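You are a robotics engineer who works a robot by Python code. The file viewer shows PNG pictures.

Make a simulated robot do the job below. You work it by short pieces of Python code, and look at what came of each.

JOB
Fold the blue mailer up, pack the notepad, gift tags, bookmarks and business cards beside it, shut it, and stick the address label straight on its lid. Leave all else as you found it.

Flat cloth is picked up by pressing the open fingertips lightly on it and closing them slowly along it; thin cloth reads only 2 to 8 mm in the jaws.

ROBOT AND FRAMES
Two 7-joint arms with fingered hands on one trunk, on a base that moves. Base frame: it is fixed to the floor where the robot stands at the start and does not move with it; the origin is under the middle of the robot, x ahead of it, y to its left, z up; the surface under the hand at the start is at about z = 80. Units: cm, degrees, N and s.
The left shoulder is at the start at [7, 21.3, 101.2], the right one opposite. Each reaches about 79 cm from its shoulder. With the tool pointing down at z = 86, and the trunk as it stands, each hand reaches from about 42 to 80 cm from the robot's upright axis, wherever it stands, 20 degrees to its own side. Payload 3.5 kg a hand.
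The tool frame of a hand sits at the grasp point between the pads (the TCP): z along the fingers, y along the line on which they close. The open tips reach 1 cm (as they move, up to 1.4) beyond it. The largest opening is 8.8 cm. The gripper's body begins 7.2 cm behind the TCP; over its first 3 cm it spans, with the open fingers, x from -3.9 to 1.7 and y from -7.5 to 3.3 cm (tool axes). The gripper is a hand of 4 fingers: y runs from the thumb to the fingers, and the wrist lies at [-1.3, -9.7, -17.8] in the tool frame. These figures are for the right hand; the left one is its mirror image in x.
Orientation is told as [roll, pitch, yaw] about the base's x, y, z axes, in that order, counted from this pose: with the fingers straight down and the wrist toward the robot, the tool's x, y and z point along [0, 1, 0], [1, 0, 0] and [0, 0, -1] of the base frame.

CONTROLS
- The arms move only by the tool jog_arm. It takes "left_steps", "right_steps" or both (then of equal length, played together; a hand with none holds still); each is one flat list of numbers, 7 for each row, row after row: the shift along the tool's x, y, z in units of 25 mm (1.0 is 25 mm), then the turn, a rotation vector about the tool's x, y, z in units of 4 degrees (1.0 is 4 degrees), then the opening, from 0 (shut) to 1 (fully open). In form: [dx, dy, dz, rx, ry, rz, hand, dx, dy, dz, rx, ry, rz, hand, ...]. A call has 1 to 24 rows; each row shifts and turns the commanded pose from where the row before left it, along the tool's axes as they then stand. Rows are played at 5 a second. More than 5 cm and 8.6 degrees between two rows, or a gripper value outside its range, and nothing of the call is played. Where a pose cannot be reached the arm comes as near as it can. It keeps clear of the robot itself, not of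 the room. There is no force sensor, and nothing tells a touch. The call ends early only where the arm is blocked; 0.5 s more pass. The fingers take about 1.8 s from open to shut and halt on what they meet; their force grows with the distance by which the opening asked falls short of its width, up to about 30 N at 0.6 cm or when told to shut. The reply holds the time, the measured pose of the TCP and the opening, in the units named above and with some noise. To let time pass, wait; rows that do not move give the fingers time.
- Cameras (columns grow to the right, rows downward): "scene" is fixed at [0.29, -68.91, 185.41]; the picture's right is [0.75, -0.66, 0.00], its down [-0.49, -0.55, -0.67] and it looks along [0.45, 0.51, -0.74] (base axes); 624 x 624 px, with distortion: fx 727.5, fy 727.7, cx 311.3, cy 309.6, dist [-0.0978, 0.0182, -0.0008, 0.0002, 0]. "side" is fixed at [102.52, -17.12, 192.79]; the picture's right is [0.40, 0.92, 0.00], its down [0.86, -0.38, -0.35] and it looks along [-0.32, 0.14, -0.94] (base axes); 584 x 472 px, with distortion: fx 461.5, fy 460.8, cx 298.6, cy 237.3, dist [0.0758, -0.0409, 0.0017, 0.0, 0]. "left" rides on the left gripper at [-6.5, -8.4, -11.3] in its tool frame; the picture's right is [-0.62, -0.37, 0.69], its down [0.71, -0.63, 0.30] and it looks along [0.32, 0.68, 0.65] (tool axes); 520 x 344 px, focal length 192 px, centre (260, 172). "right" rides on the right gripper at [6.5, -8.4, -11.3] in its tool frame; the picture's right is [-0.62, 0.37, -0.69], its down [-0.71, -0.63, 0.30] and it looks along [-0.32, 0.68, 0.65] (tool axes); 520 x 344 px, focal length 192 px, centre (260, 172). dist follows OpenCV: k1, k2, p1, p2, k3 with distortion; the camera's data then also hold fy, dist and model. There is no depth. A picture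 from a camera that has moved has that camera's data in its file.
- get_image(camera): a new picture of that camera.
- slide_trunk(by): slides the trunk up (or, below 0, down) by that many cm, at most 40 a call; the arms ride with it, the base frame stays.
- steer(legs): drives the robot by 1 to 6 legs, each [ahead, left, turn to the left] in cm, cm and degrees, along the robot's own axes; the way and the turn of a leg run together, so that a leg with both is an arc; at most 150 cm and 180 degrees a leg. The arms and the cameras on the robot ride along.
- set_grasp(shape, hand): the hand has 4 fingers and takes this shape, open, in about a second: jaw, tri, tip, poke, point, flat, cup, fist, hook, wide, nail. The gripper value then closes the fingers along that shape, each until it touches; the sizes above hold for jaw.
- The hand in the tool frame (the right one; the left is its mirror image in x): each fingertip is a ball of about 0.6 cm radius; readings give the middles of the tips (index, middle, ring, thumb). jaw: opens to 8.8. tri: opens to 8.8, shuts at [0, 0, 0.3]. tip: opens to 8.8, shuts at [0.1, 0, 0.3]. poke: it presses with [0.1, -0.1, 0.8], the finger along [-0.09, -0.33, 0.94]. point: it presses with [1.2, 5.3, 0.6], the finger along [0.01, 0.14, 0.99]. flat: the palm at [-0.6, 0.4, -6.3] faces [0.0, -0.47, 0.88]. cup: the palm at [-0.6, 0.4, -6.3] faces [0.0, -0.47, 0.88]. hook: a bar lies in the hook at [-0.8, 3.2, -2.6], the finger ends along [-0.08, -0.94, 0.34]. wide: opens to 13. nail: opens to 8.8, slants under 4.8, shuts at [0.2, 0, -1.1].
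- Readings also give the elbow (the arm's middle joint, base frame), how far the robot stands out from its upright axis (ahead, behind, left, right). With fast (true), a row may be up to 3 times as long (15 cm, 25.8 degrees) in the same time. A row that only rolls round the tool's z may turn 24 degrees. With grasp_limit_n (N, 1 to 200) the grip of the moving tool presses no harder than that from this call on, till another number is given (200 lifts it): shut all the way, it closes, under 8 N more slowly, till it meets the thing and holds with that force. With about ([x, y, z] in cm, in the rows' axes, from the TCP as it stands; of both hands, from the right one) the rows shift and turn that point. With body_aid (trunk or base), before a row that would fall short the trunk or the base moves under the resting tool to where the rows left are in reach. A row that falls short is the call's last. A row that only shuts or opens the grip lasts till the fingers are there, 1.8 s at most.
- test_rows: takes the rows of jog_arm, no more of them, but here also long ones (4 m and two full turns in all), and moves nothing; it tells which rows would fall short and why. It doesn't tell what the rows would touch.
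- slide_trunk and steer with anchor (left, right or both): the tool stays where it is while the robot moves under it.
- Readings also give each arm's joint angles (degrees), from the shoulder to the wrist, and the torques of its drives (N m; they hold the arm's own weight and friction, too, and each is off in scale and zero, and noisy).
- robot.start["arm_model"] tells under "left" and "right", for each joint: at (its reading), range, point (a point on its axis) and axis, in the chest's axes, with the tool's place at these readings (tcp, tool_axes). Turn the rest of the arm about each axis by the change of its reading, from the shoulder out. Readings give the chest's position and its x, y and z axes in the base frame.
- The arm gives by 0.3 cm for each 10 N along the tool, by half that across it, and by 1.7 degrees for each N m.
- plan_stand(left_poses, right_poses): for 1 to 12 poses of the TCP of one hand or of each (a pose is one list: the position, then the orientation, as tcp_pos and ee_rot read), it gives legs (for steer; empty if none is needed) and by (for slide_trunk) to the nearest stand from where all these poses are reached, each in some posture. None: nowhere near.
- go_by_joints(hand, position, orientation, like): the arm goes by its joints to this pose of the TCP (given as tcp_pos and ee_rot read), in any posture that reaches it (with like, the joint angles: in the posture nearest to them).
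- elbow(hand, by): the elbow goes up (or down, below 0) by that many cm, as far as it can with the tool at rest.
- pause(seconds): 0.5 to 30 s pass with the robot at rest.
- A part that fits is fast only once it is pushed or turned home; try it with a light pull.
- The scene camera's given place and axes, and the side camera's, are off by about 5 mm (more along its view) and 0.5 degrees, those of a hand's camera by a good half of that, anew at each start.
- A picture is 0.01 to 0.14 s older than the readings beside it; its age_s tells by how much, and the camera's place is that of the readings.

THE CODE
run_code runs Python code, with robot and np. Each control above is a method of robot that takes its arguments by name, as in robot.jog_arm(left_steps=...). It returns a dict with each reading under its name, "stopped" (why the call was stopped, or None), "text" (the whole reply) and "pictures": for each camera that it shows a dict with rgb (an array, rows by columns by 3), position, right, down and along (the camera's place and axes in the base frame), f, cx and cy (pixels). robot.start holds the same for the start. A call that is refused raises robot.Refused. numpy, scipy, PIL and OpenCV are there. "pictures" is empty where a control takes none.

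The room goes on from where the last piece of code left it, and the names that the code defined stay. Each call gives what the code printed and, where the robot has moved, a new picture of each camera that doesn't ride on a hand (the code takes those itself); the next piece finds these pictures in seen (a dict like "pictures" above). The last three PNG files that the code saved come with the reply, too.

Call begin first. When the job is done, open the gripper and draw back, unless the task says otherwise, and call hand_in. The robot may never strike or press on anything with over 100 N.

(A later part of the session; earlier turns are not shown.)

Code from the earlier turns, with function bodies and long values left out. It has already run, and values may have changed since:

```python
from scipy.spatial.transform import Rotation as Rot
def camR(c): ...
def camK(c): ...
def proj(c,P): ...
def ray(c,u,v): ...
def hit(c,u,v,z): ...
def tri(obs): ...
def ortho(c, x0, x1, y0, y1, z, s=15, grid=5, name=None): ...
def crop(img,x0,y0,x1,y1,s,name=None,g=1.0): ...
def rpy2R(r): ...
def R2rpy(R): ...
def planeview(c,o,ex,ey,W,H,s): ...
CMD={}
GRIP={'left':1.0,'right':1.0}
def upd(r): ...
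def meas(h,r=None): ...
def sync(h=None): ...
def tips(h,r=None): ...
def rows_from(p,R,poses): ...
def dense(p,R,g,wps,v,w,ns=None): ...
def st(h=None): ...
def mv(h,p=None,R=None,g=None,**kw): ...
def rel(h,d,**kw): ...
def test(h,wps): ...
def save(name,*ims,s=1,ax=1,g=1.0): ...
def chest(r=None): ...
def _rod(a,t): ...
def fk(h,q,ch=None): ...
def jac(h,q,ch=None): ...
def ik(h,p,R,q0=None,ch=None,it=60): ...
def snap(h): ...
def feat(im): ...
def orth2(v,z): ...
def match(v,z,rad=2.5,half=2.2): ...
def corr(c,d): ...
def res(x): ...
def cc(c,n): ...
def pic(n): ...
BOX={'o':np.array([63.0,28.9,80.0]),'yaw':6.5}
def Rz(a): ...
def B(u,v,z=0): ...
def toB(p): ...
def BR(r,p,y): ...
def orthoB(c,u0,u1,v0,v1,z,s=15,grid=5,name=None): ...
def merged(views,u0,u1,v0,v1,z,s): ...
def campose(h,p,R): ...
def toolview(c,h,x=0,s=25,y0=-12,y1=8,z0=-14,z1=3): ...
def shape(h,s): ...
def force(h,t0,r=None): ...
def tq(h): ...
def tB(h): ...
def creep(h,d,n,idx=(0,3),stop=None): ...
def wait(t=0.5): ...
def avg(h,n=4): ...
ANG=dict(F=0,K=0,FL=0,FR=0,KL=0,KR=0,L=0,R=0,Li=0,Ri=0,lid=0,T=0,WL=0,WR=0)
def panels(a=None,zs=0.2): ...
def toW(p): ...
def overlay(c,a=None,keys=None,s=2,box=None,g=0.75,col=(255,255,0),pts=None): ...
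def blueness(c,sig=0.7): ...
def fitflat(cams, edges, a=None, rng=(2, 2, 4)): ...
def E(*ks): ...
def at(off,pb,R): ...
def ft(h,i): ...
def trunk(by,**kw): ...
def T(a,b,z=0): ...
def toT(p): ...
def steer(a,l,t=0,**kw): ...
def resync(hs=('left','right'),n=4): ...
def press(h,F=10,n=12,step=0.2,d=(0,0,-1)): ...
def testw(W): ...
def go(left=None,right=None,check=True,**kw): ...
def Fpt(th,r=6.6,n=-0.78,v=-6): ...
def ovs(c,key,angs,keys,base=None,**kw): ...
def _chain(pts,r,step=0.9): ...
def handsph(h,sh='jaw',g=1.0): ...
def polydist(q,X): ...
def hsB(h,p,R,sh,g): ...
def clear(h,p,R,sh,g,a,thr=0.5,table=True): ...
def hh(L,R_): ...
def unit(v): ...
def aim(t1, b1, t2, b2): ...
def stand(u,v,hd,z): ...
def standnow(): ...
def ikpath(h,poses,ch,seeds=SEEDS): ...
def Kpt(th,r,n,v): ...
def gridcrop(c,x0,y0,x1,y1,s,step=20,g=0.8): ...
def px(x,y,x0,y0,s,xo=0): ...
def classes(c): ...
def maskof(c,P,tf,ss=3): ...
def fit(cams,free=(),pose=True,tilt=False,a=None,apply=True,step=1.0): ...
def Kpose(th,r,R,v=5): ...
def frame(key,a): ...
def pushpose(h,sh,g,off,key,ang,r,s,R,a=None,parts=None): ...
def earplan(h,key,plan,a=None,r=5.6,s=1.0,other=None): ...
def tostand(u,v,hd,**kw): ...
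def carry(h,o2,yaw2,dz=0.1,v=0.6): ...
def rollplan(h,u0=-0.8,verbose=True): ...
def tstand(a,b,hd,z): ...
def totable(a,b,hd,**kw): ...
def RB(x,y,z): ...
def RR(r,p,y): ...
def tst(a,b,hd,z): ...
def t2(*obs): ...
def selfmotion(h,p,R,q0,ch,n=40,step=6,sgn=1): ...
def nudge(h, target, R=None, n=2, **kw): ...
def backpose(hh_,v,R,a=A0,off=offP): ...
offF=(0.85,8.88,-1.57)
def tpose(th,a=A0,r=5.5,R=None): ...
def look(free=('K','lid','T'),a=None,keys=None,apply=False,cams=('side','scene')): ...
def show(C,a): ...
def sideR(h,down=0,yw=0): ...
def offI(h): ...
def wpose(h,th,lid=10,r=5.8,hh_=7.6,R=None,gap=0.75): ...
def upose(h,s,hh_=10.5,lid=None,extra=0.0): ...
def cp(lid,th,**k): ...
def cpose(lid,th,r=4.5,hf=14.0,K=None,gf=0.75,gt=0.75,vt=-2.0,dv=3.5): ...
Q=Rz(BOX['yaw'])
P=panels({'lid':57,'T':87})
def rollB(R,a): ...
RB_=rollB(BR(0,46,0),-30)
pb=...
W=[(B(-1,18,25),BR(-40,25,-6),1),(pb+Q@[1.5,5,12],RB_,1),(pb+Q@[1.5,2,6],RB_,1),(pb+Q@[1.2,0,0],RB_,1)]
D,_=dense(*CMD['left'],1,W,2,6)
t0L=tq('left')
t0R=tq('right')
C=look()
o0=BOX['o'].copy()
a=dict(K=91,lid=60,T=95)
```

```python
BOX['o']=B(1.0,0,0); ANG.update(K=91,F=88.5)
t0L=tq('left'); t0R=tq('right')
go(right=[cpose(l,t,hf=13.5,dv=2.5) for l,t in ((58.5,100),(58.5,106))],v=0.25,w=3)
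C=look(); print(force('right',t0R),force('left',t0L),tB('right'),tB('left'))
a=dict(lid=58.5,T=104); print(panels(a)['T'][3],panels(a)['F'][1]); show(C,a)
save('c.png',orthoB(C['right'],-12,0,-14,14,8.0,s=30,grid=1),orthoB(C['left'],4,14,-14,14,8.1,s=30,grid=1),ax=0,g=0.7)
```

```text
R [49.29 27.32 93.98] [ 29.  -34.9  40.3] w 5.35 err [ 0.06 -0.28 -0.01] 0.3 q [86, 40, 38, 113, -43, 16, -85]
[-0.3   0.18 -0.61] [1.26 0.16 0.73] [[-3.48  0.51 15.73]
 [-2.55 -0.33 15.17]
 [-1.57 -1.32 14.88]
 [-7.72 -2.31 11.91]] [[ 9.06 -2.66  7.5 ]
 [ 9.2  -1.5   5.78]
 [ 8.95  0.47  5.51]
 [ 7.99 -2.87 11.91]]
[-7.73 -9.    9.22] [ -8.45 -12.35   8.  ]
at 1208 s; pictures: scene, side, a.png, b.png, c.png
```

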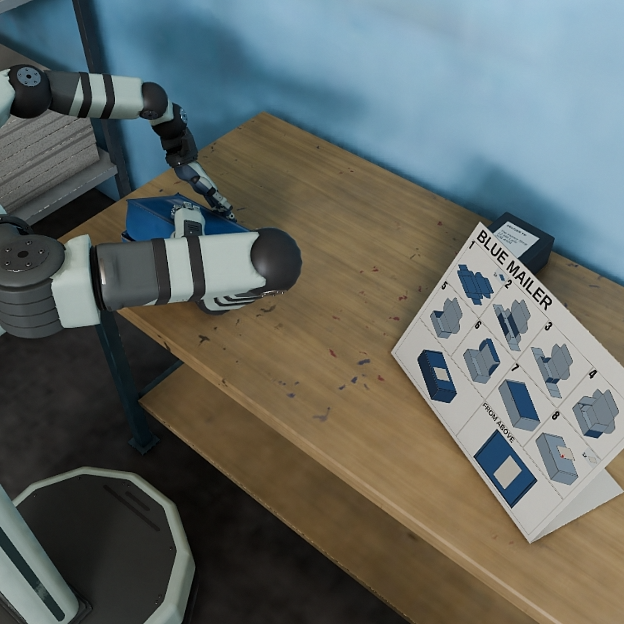

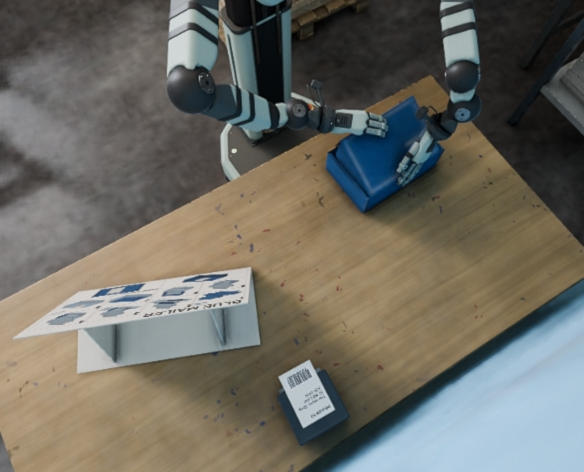

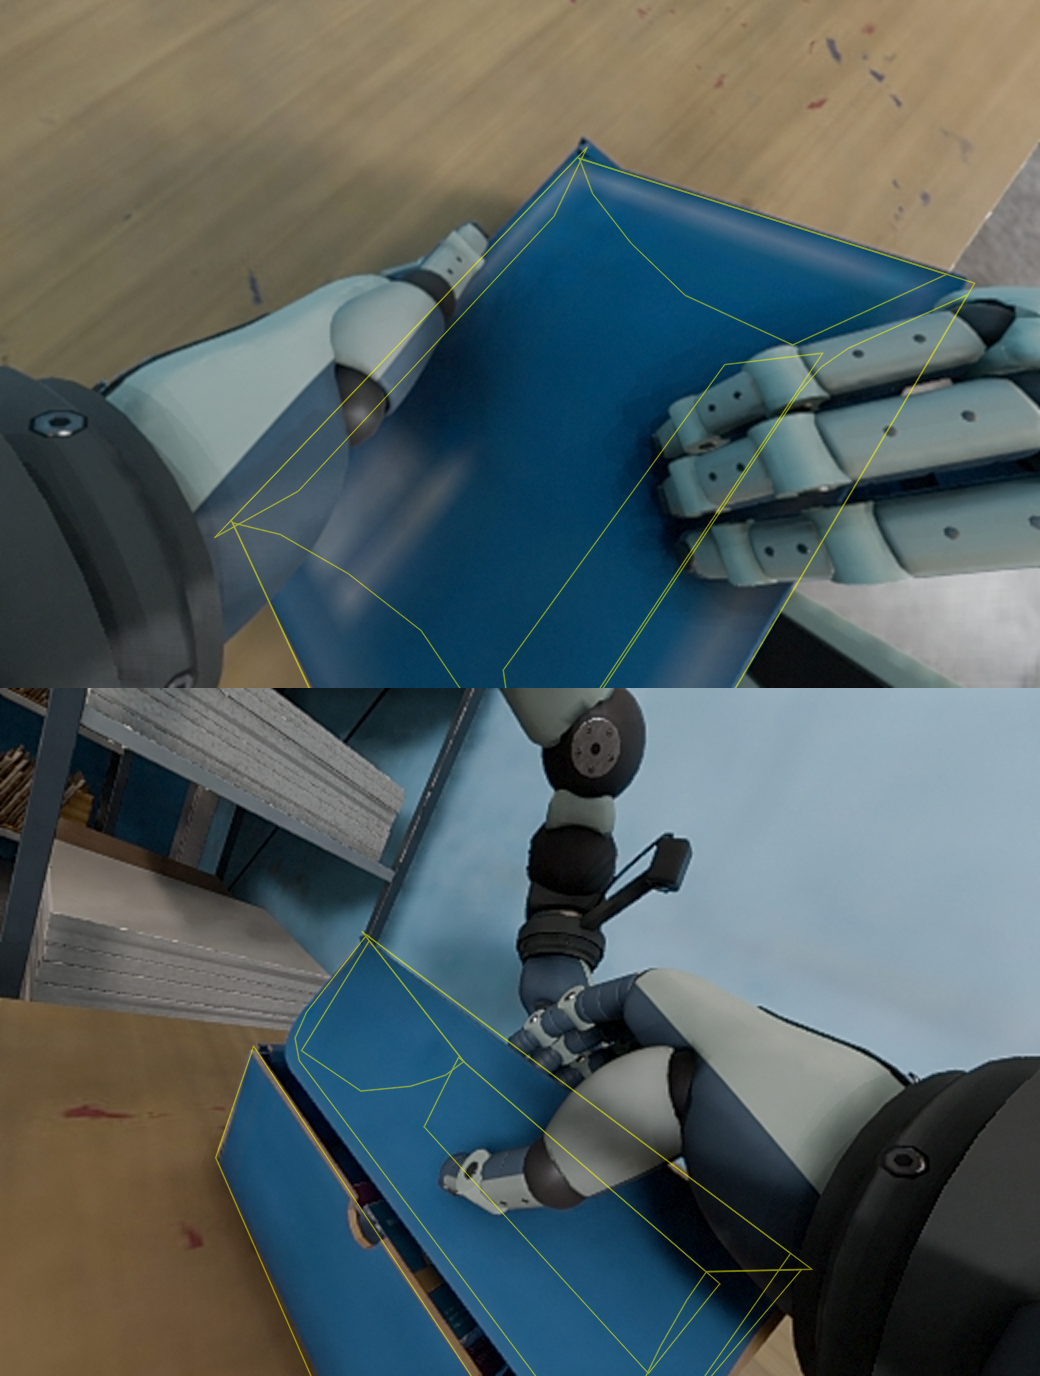

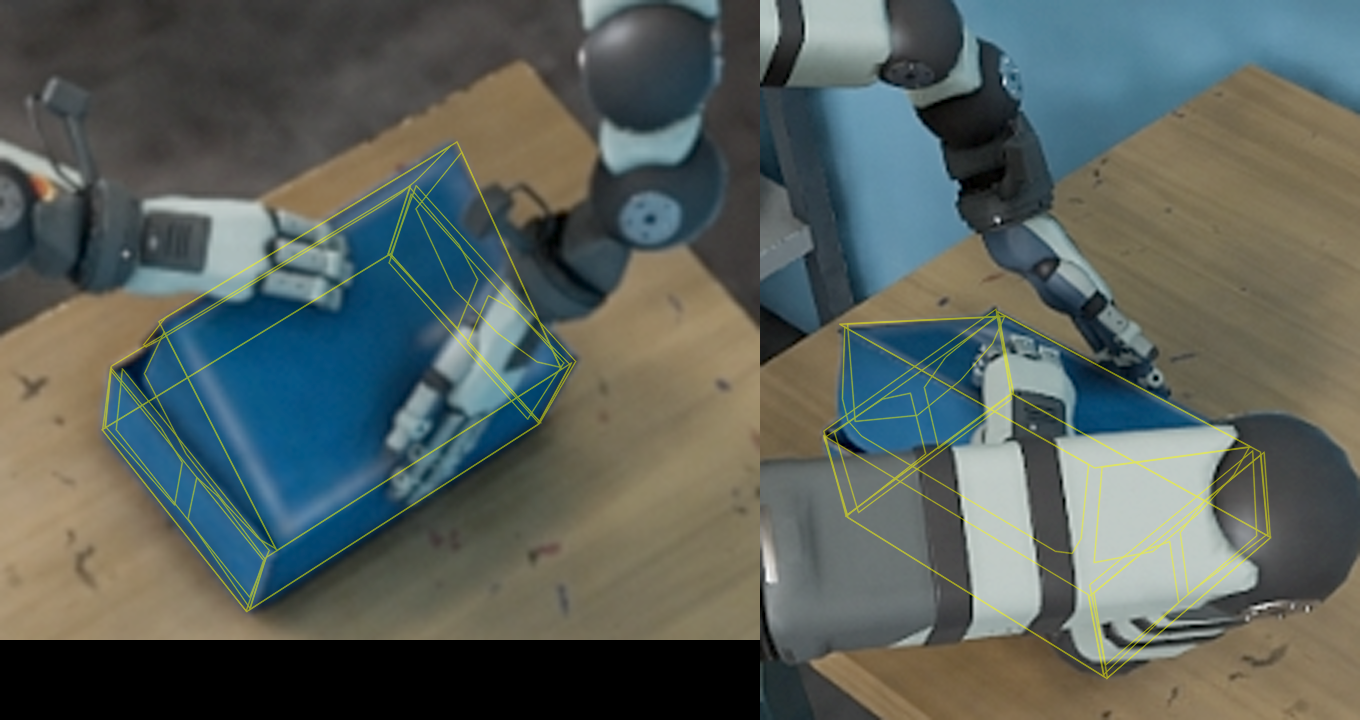

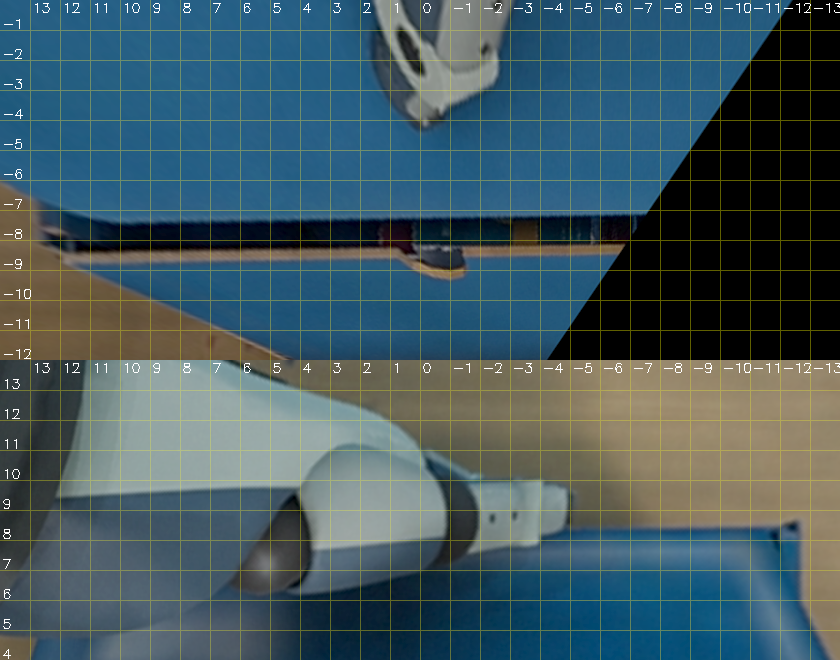

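```python
t0R=tq('right')
go(right=[cpose(l,t,hf=13.5,dv=2.5) for l,t in ((58.5,108.5),(62,108.5),(65,108))],v=0.25,w=2)
C=look(); print(force('right',t0R),force('left',t0L),tB('right'),tB('left'))
a=dict(lid=65,T=103); print(panels(a)['T'][3],panels(a)['F'][1]); show(C,a)
save('c.png',orthoB(C['right'],-12,0,-14,14,8.0,s=30,grid=1),orthoB(C['left'],4,14,-14,14,8.1,s=30,grid=1),ax=0,g=0.7)
```

```text
R [48.89 27.37 92.27] [ 26.4 -41.8  44.1] w 4.89 err [ 0.15 -0.13 -0.12] 0.3 q [79, 38, 38, 108, -52, 10, -94]
[-0.52  0.98  0.35] [ 4.12 -0.09  0.26] [[-4.16  0.64 14.29]
 [-3.14 -0.14 13.82]
 [-2.22 -1.22 13.59]
 [-7.7  -2.2  10.03]] [[ 8.96 -2.48  7.6 ]
 [ 9.29 -1.39  5.92]
 [ 9.2   0.7   5.67]
 [ 8.09 -2.77 12.05]]
[-7.89 -9.    7.44] [ -8.45 -12.35   8.  ]
at 1210 s; pictures: scene, side, a.png, b.png, c.png
```

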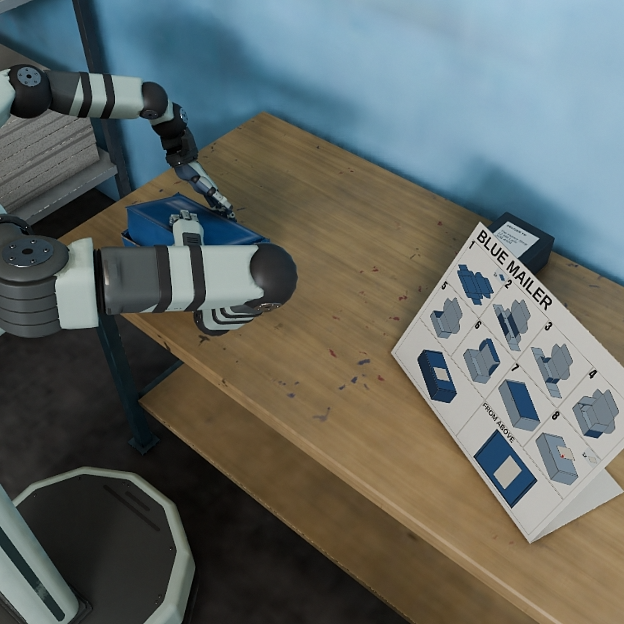

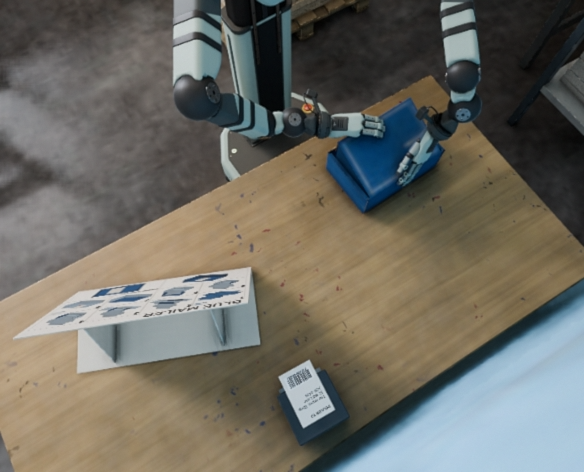

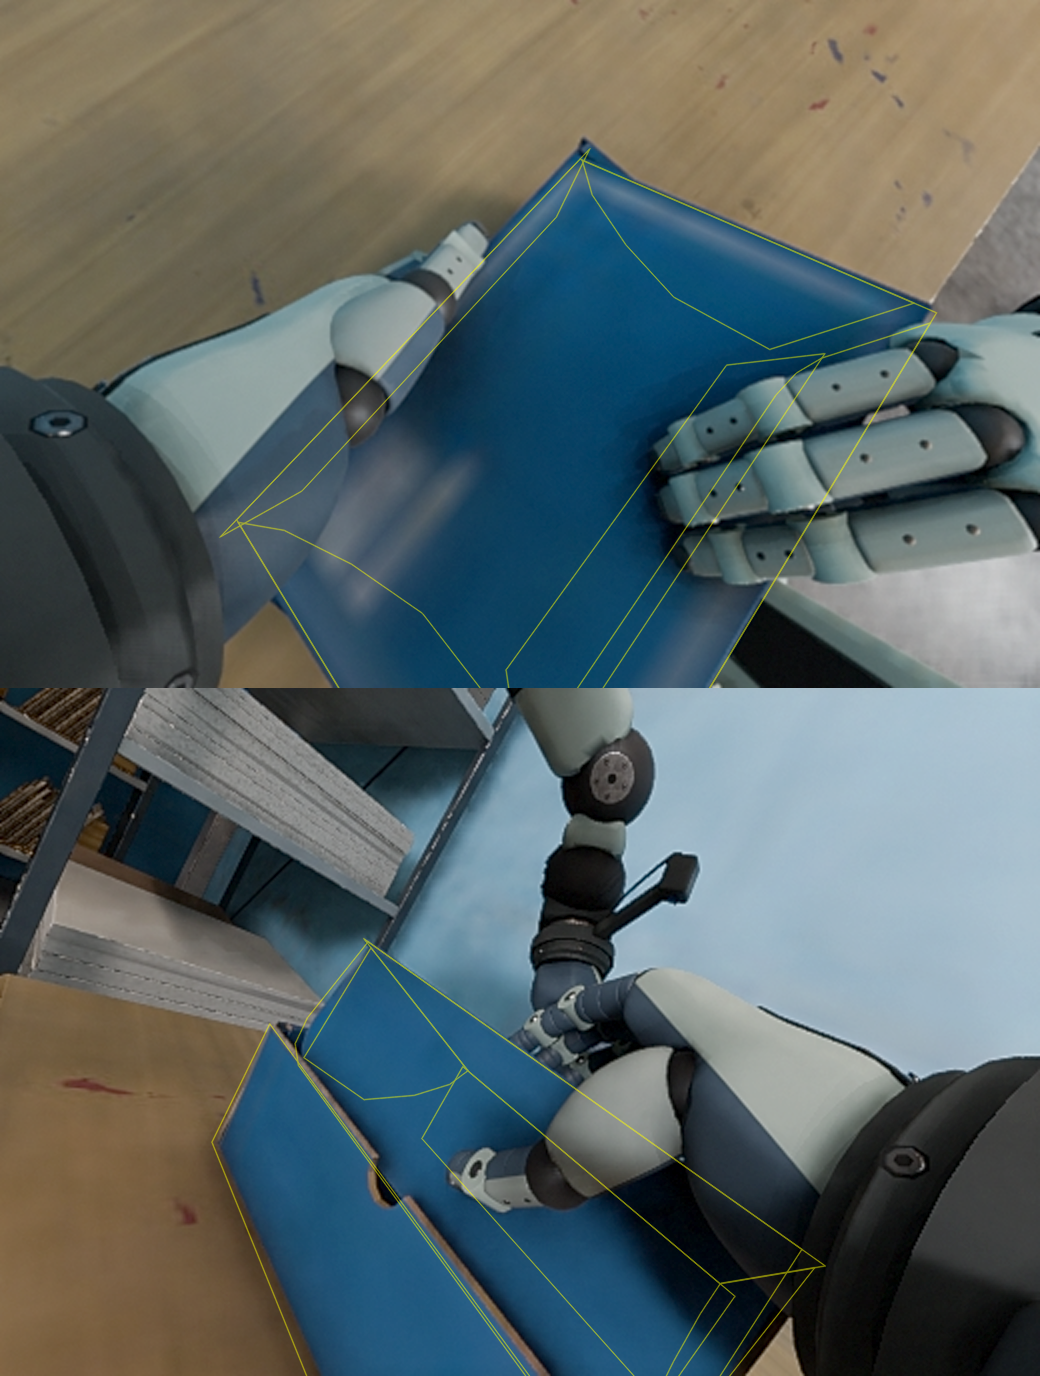

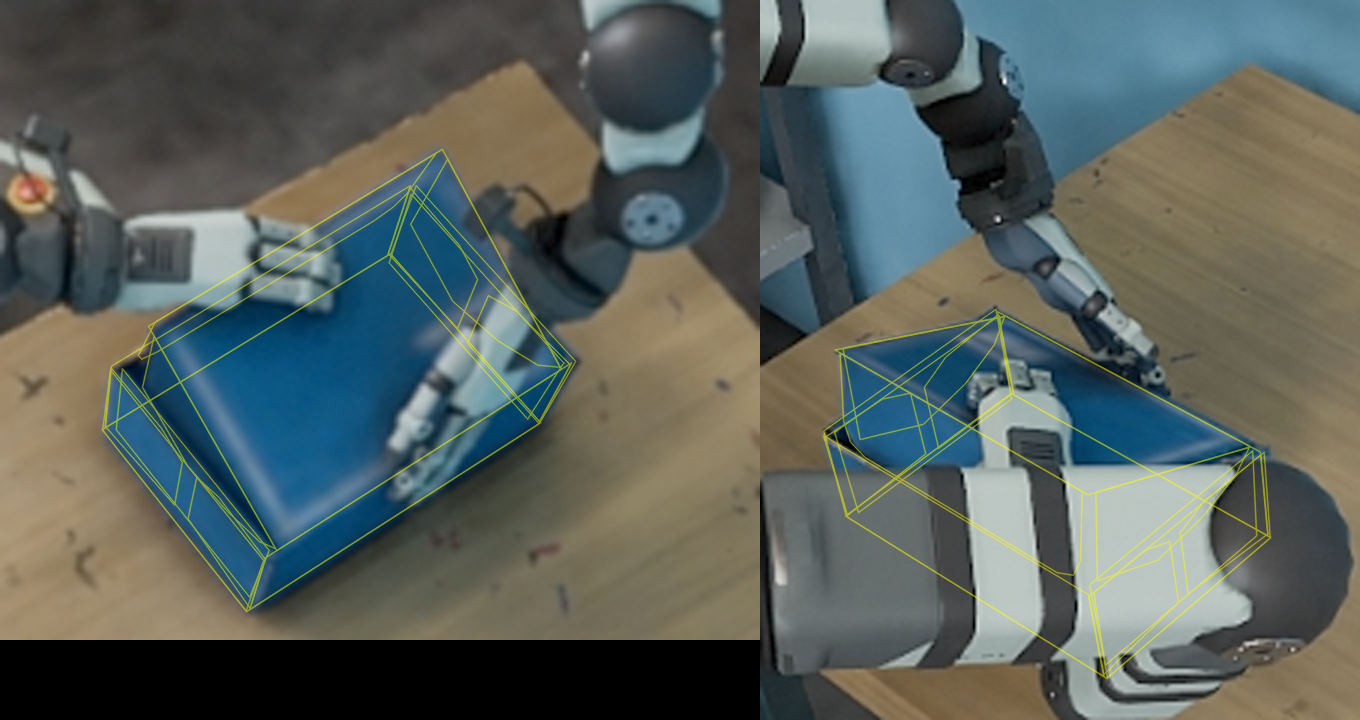

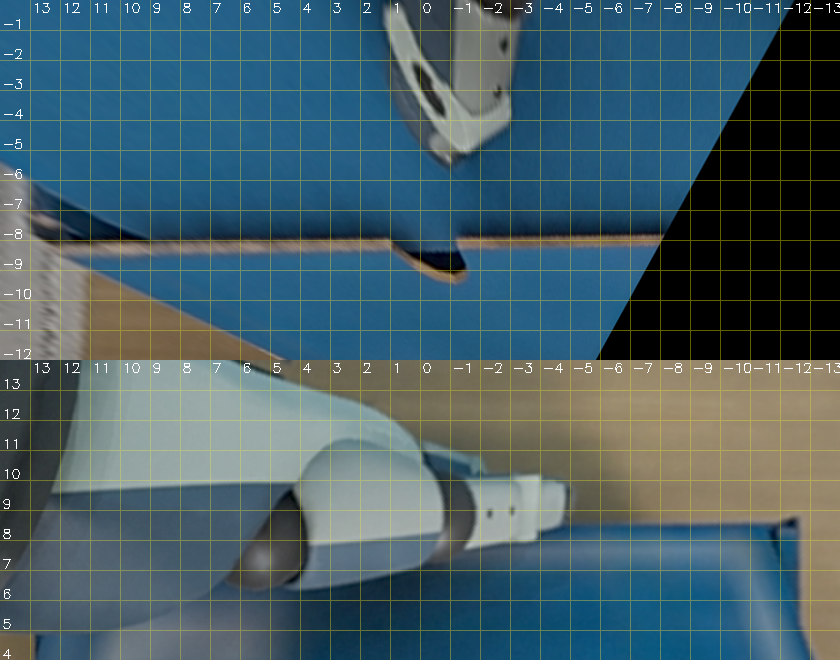

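```python
BOX['o']=B(0.25,0,0); BOX['yaw']+=0.5; Q=Rz(BOX['yaw'])
go(right=[cpose(l,t,hf=13.3,dv=2.5,r=r) for l,t,r in ((68,104,4.3),(72,99,3.4),(76,93,2.5))],v=0.3,w=3)
print(force('right',t0R),force('left',t0L),tB('right'))
Rc=CMD['right'][1]; gc=GRIP['right']
def fpose(lid,g,R,hf=13.3,v=0.5):
    o,e,d,n=frame('lid',{'lid':lid}); return at((0,0.6+4.4*g,0.3),o+d*hf-n*0.75+[0,v,0],R),R,g
go(right=[fpose(77,0.8,Rc)],v=0.3)
C=look(); print(force('right',t0R),force('left',t0L),tB('right'))
show(C,dict(lid=77,T=94))
```

```text
R [48.41 27.26 90.69] [  8.8 -27.7  43.2] w 3.8 err [ 0.27 -0.16 -0.12] 0.3 q [85, 34, 40, 120, -37, 41, -96]
[0.56 0.9  0.93] [ 3.83 -0.29  0.24] [[-4.85  0.51 11.68]
 [-3.9  -0.49 11.51]
 [-3.28 -1.82 11.63]
 [-8.34 -2.05  9.32]]
R [47.3  26.74 89.86] [  8.7 -27.8  43.3] w 6.88 err [ 0.17  0.23 -0.04] 0.3 q [83, 35, 39, 120, -41, 41, -101]
[ 3.61  0.6  -0.97] [-0.1   0.05  0.4 ] [[ -4.85   1.09  11.54]
 [ -3.97  -0.06  11.46]
 [ -3.25  -1.33  11.52]
 [-10.86  -3.28   7.72]]
at 1215 s; pictures: scene, side, a.png, b.png
```

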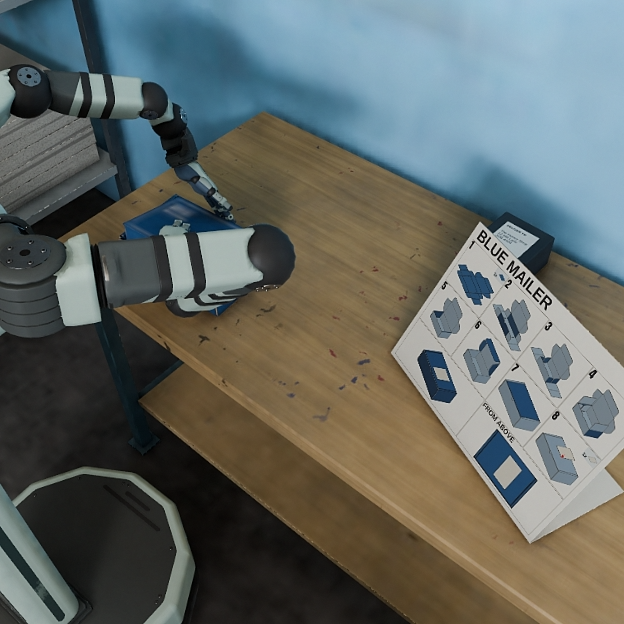

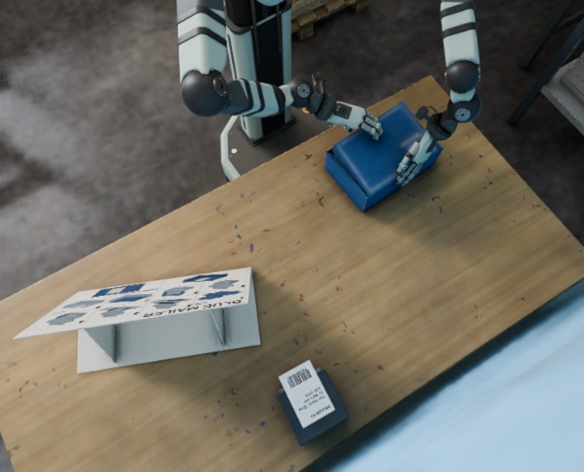

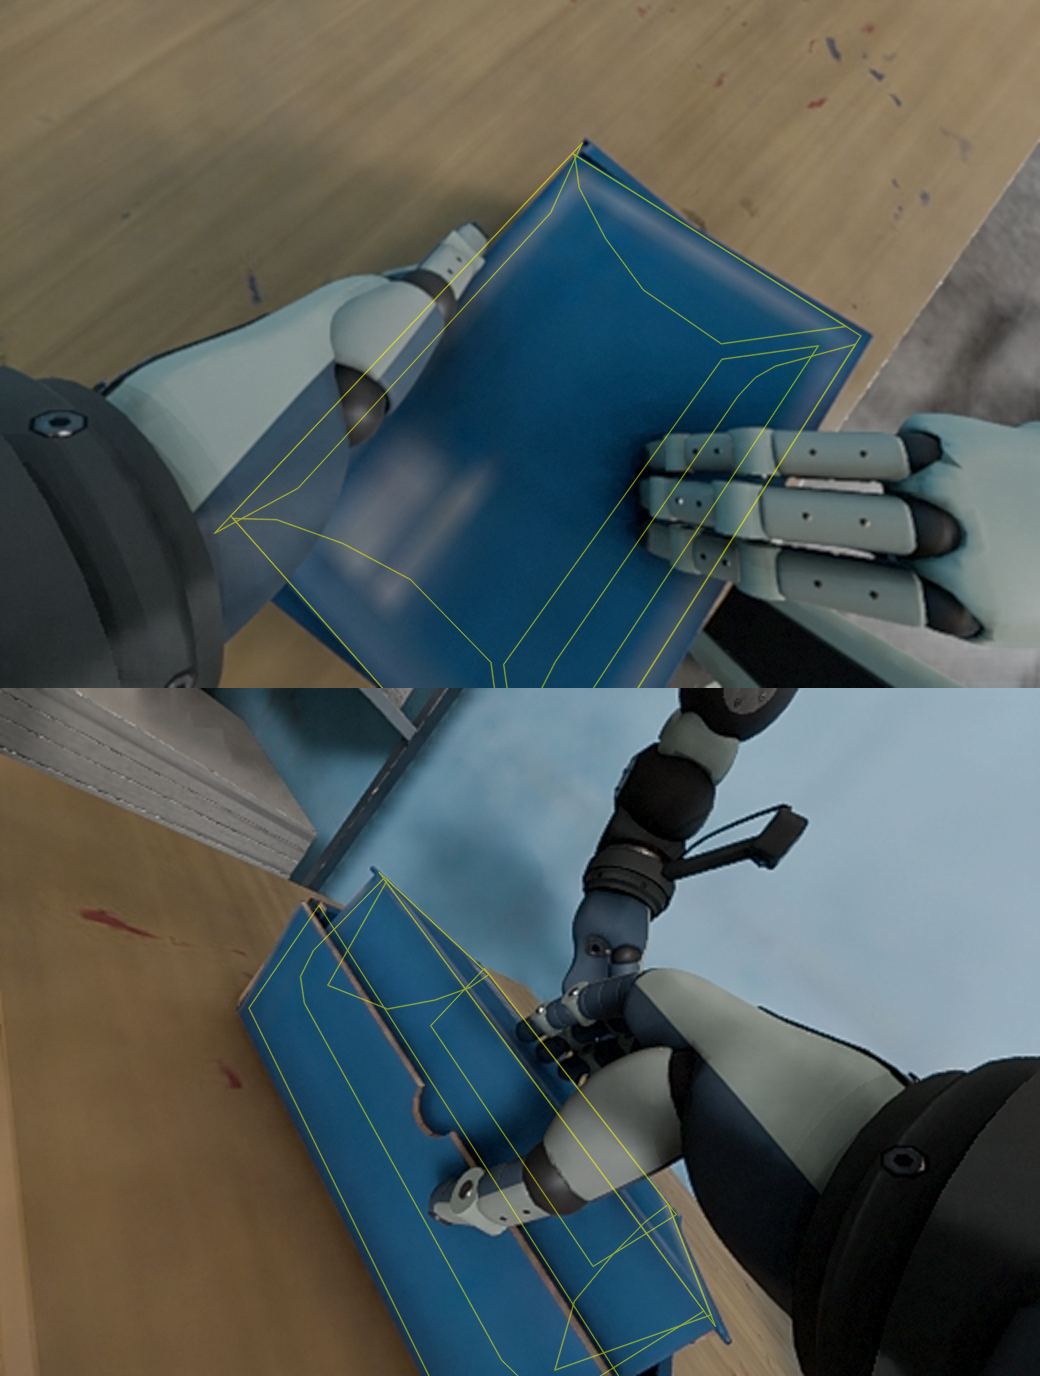

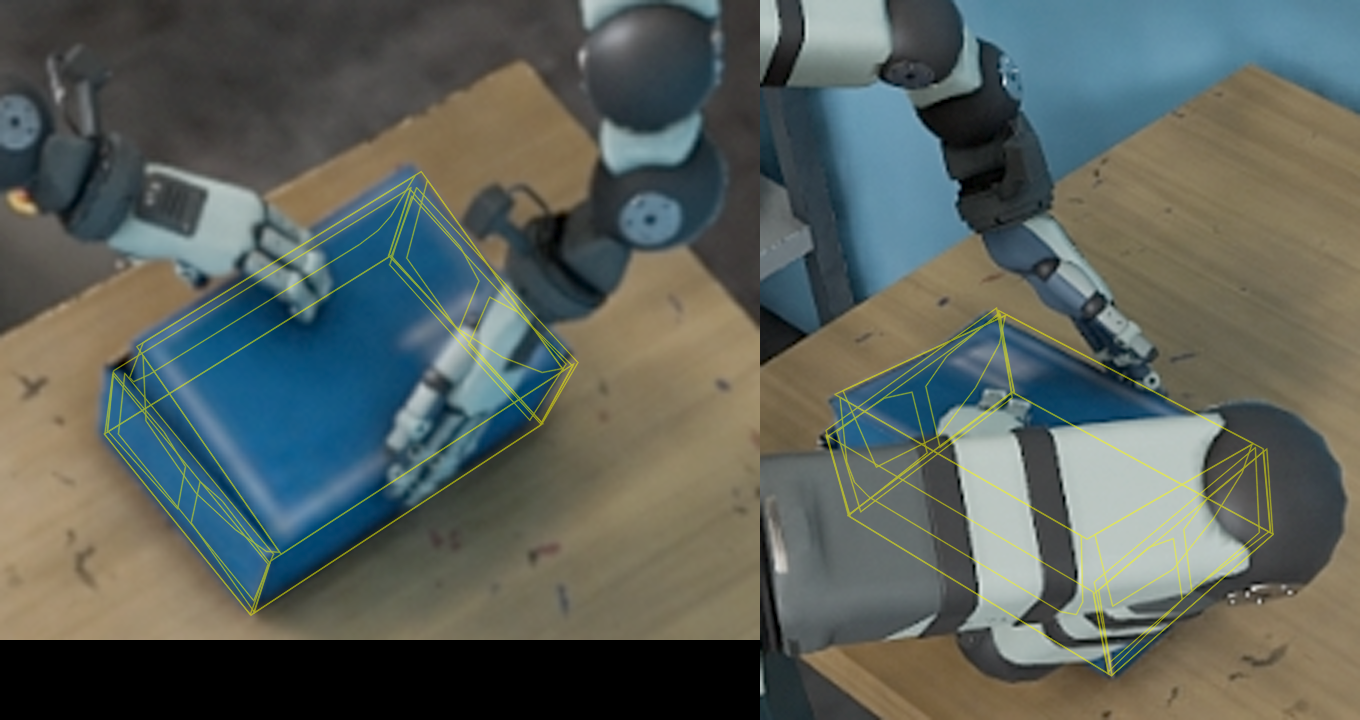

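```python
BOX['o']=B(-0.4,0,0)
Rd=BR(0,-14,28)
go(right=[fpose(80,0.8,Rd,hf=13)],v=0.4,w=3); t0R=tq('right')
go(right=[fpose(85,0.8,Rd,hf=13)],v=0.3,quiet=True); print(force('right',t0R),tB('right')[:3])
for i in range(10):
    rel('right',[0,0,-0.2],quiet=True); F=force('right',t0R); T_=tB('right'); print(toB(CMD['right'][0])[2].round(2),F.round(1),T_[:3,2])
    if F[2]>9 or T_[:2,2].mean()<8.35: break
C=look(); show(C,dict(lid=89,T=88))
```

```text
R [46.5  26.83 90.23] [  0.1 -14.4  39.1] w 7.02 err [0.07 0.31 0.11] 0.4 q [91, 28, 55, 125, 16, 59, -57]
[ 1.52  0.94 -2.03] [[-4.87  1.03  9.76]
 [-4.2  -0.24  9.85]
 [-3.6  -1.57 10.12]]
8.8 [ 1.1  0.1 -1.8] [9.61 9.59 9.98]
8.6 [ 1.7  2.  -3.9] [9.36 9.31 9.7 ]
8.4 [ 1.6  1.4 -3.2] [9.   8.9  9.35]
8.2 [ 0.1 -0.5 -1.3] [8.85 8.74 9.2 ]
8.0 [ 1.8  1.1 -3.3] [8.76 8.76 9.11]
7.8 [ 1.8  1.4 -3.4] [8.52 8.58 8.87]
7.6 [ 0.1 -0.9  1.1] [8.44 8.34 8.79]
7.4 [0.6 0.2 2. ] [8.46 8.36 8.81]
7.2 [-0.5 -1.9  6.8] [8.54 8.45 8.89]
7.0 [-1.4 -2.1 11. ] [8.55 8.46 8.91]
at 1225 s; pictures: scene, side, a.png, b.png
```

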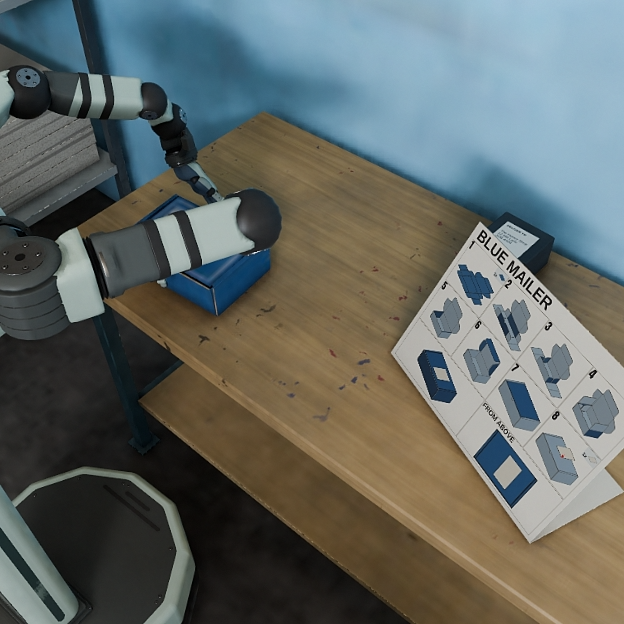

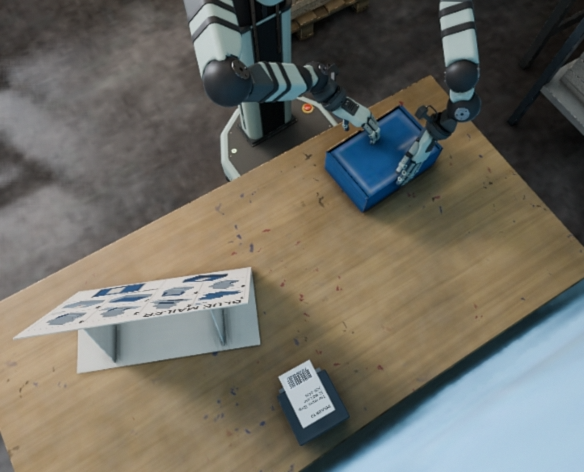

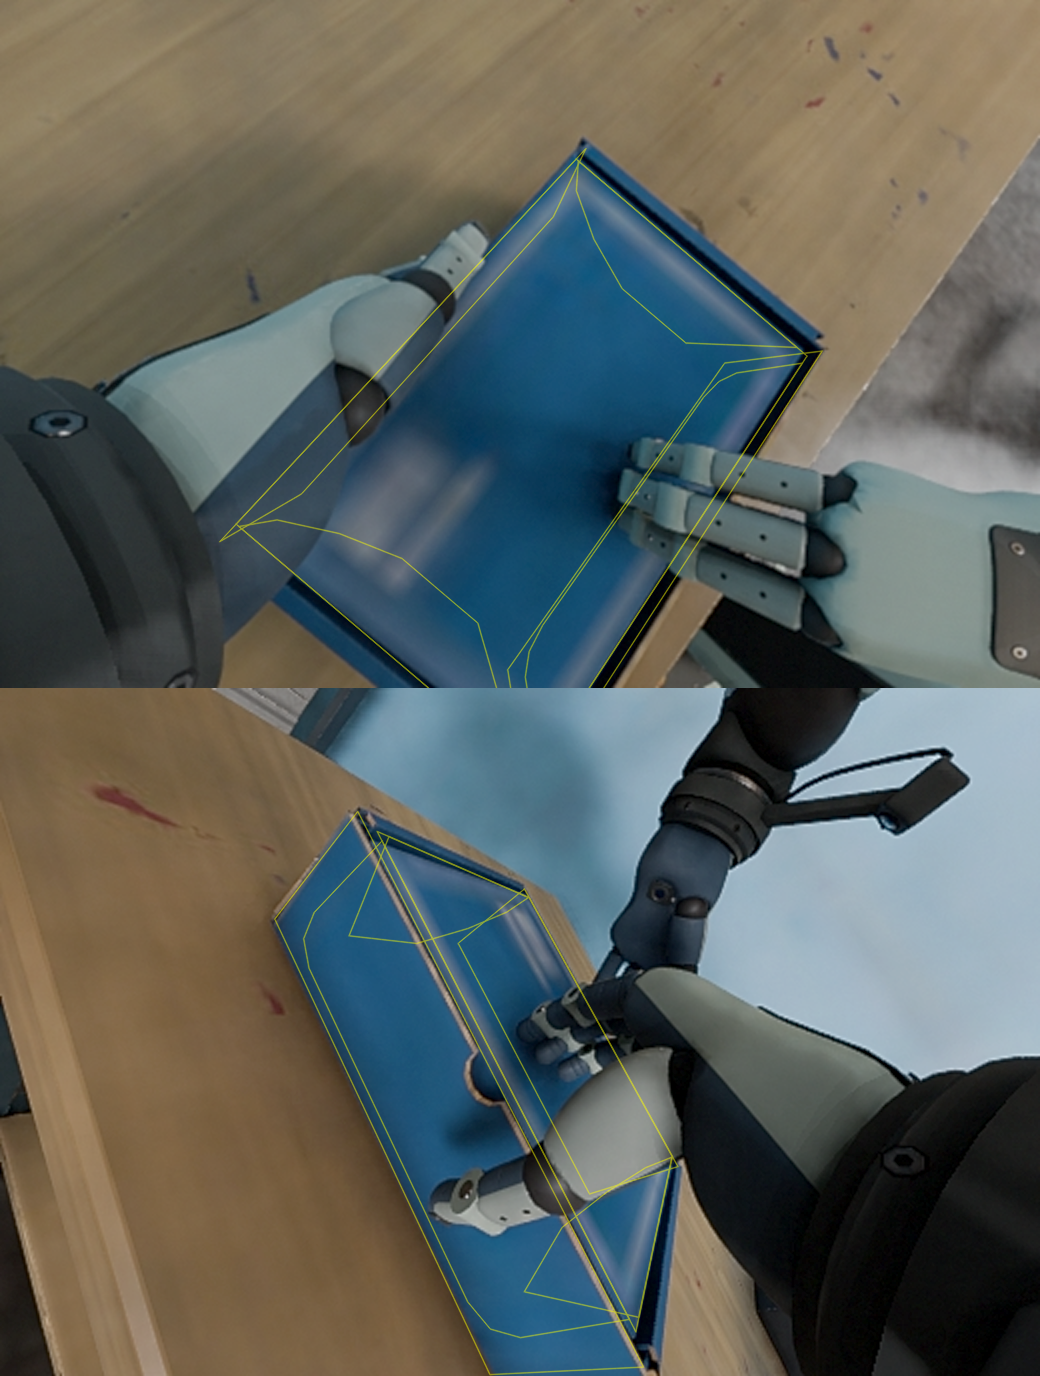

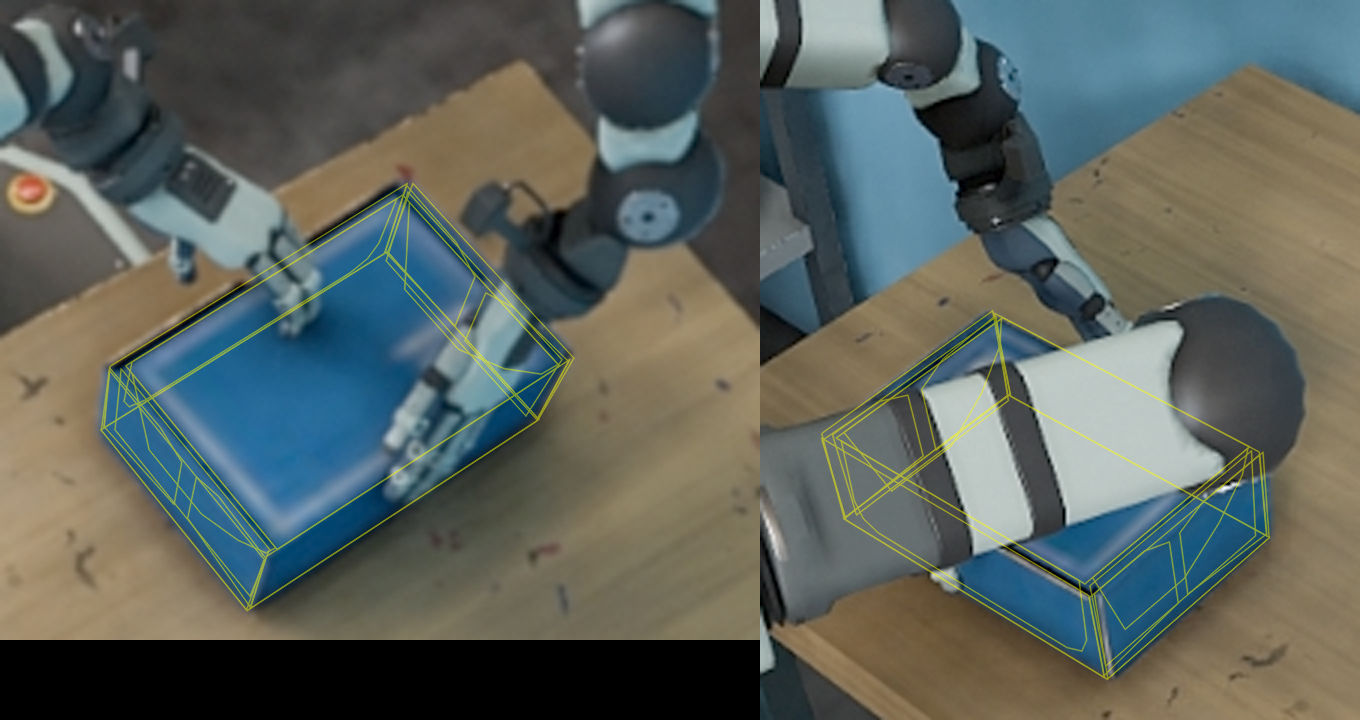

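```python
go(left=[(CMD['left'][0]+Q@[1,1,1.5],None,1),(CMD['left'][0]+Q@[0,6,12],None,1),(B(-2,22,24),BR(-40,15,-6),1)],v=2,quiet=True)
for i in range(4):
    rel('right',[0,0,0.5],v=0.25,quiet=True)
rel('right',[0,0,3],v=0.5,quiet=True)
go(right=[(B(-8,-16,22),BR(0,0,25),0.8)],v=2)
wait(2)
C=look(); show(C,dict(lid=89,T=88))
save('c.png',crop(C['scene']['rgb'],100,170,300,330,4,g=0.7),crop(C['side']['rgb'],300,80,470,230,4,g=0.7))
```

```text
R [ 49.52  12.13 101.95] [ 0.  -0.4 36.5] w 6.9 err [ 0.03 -0.13 -0.05] 0.4 q [120, 56, 61, 134, 51, 19, -43]
at 1239 s; pictures: scene, side, a.png, b.png, c.png
```

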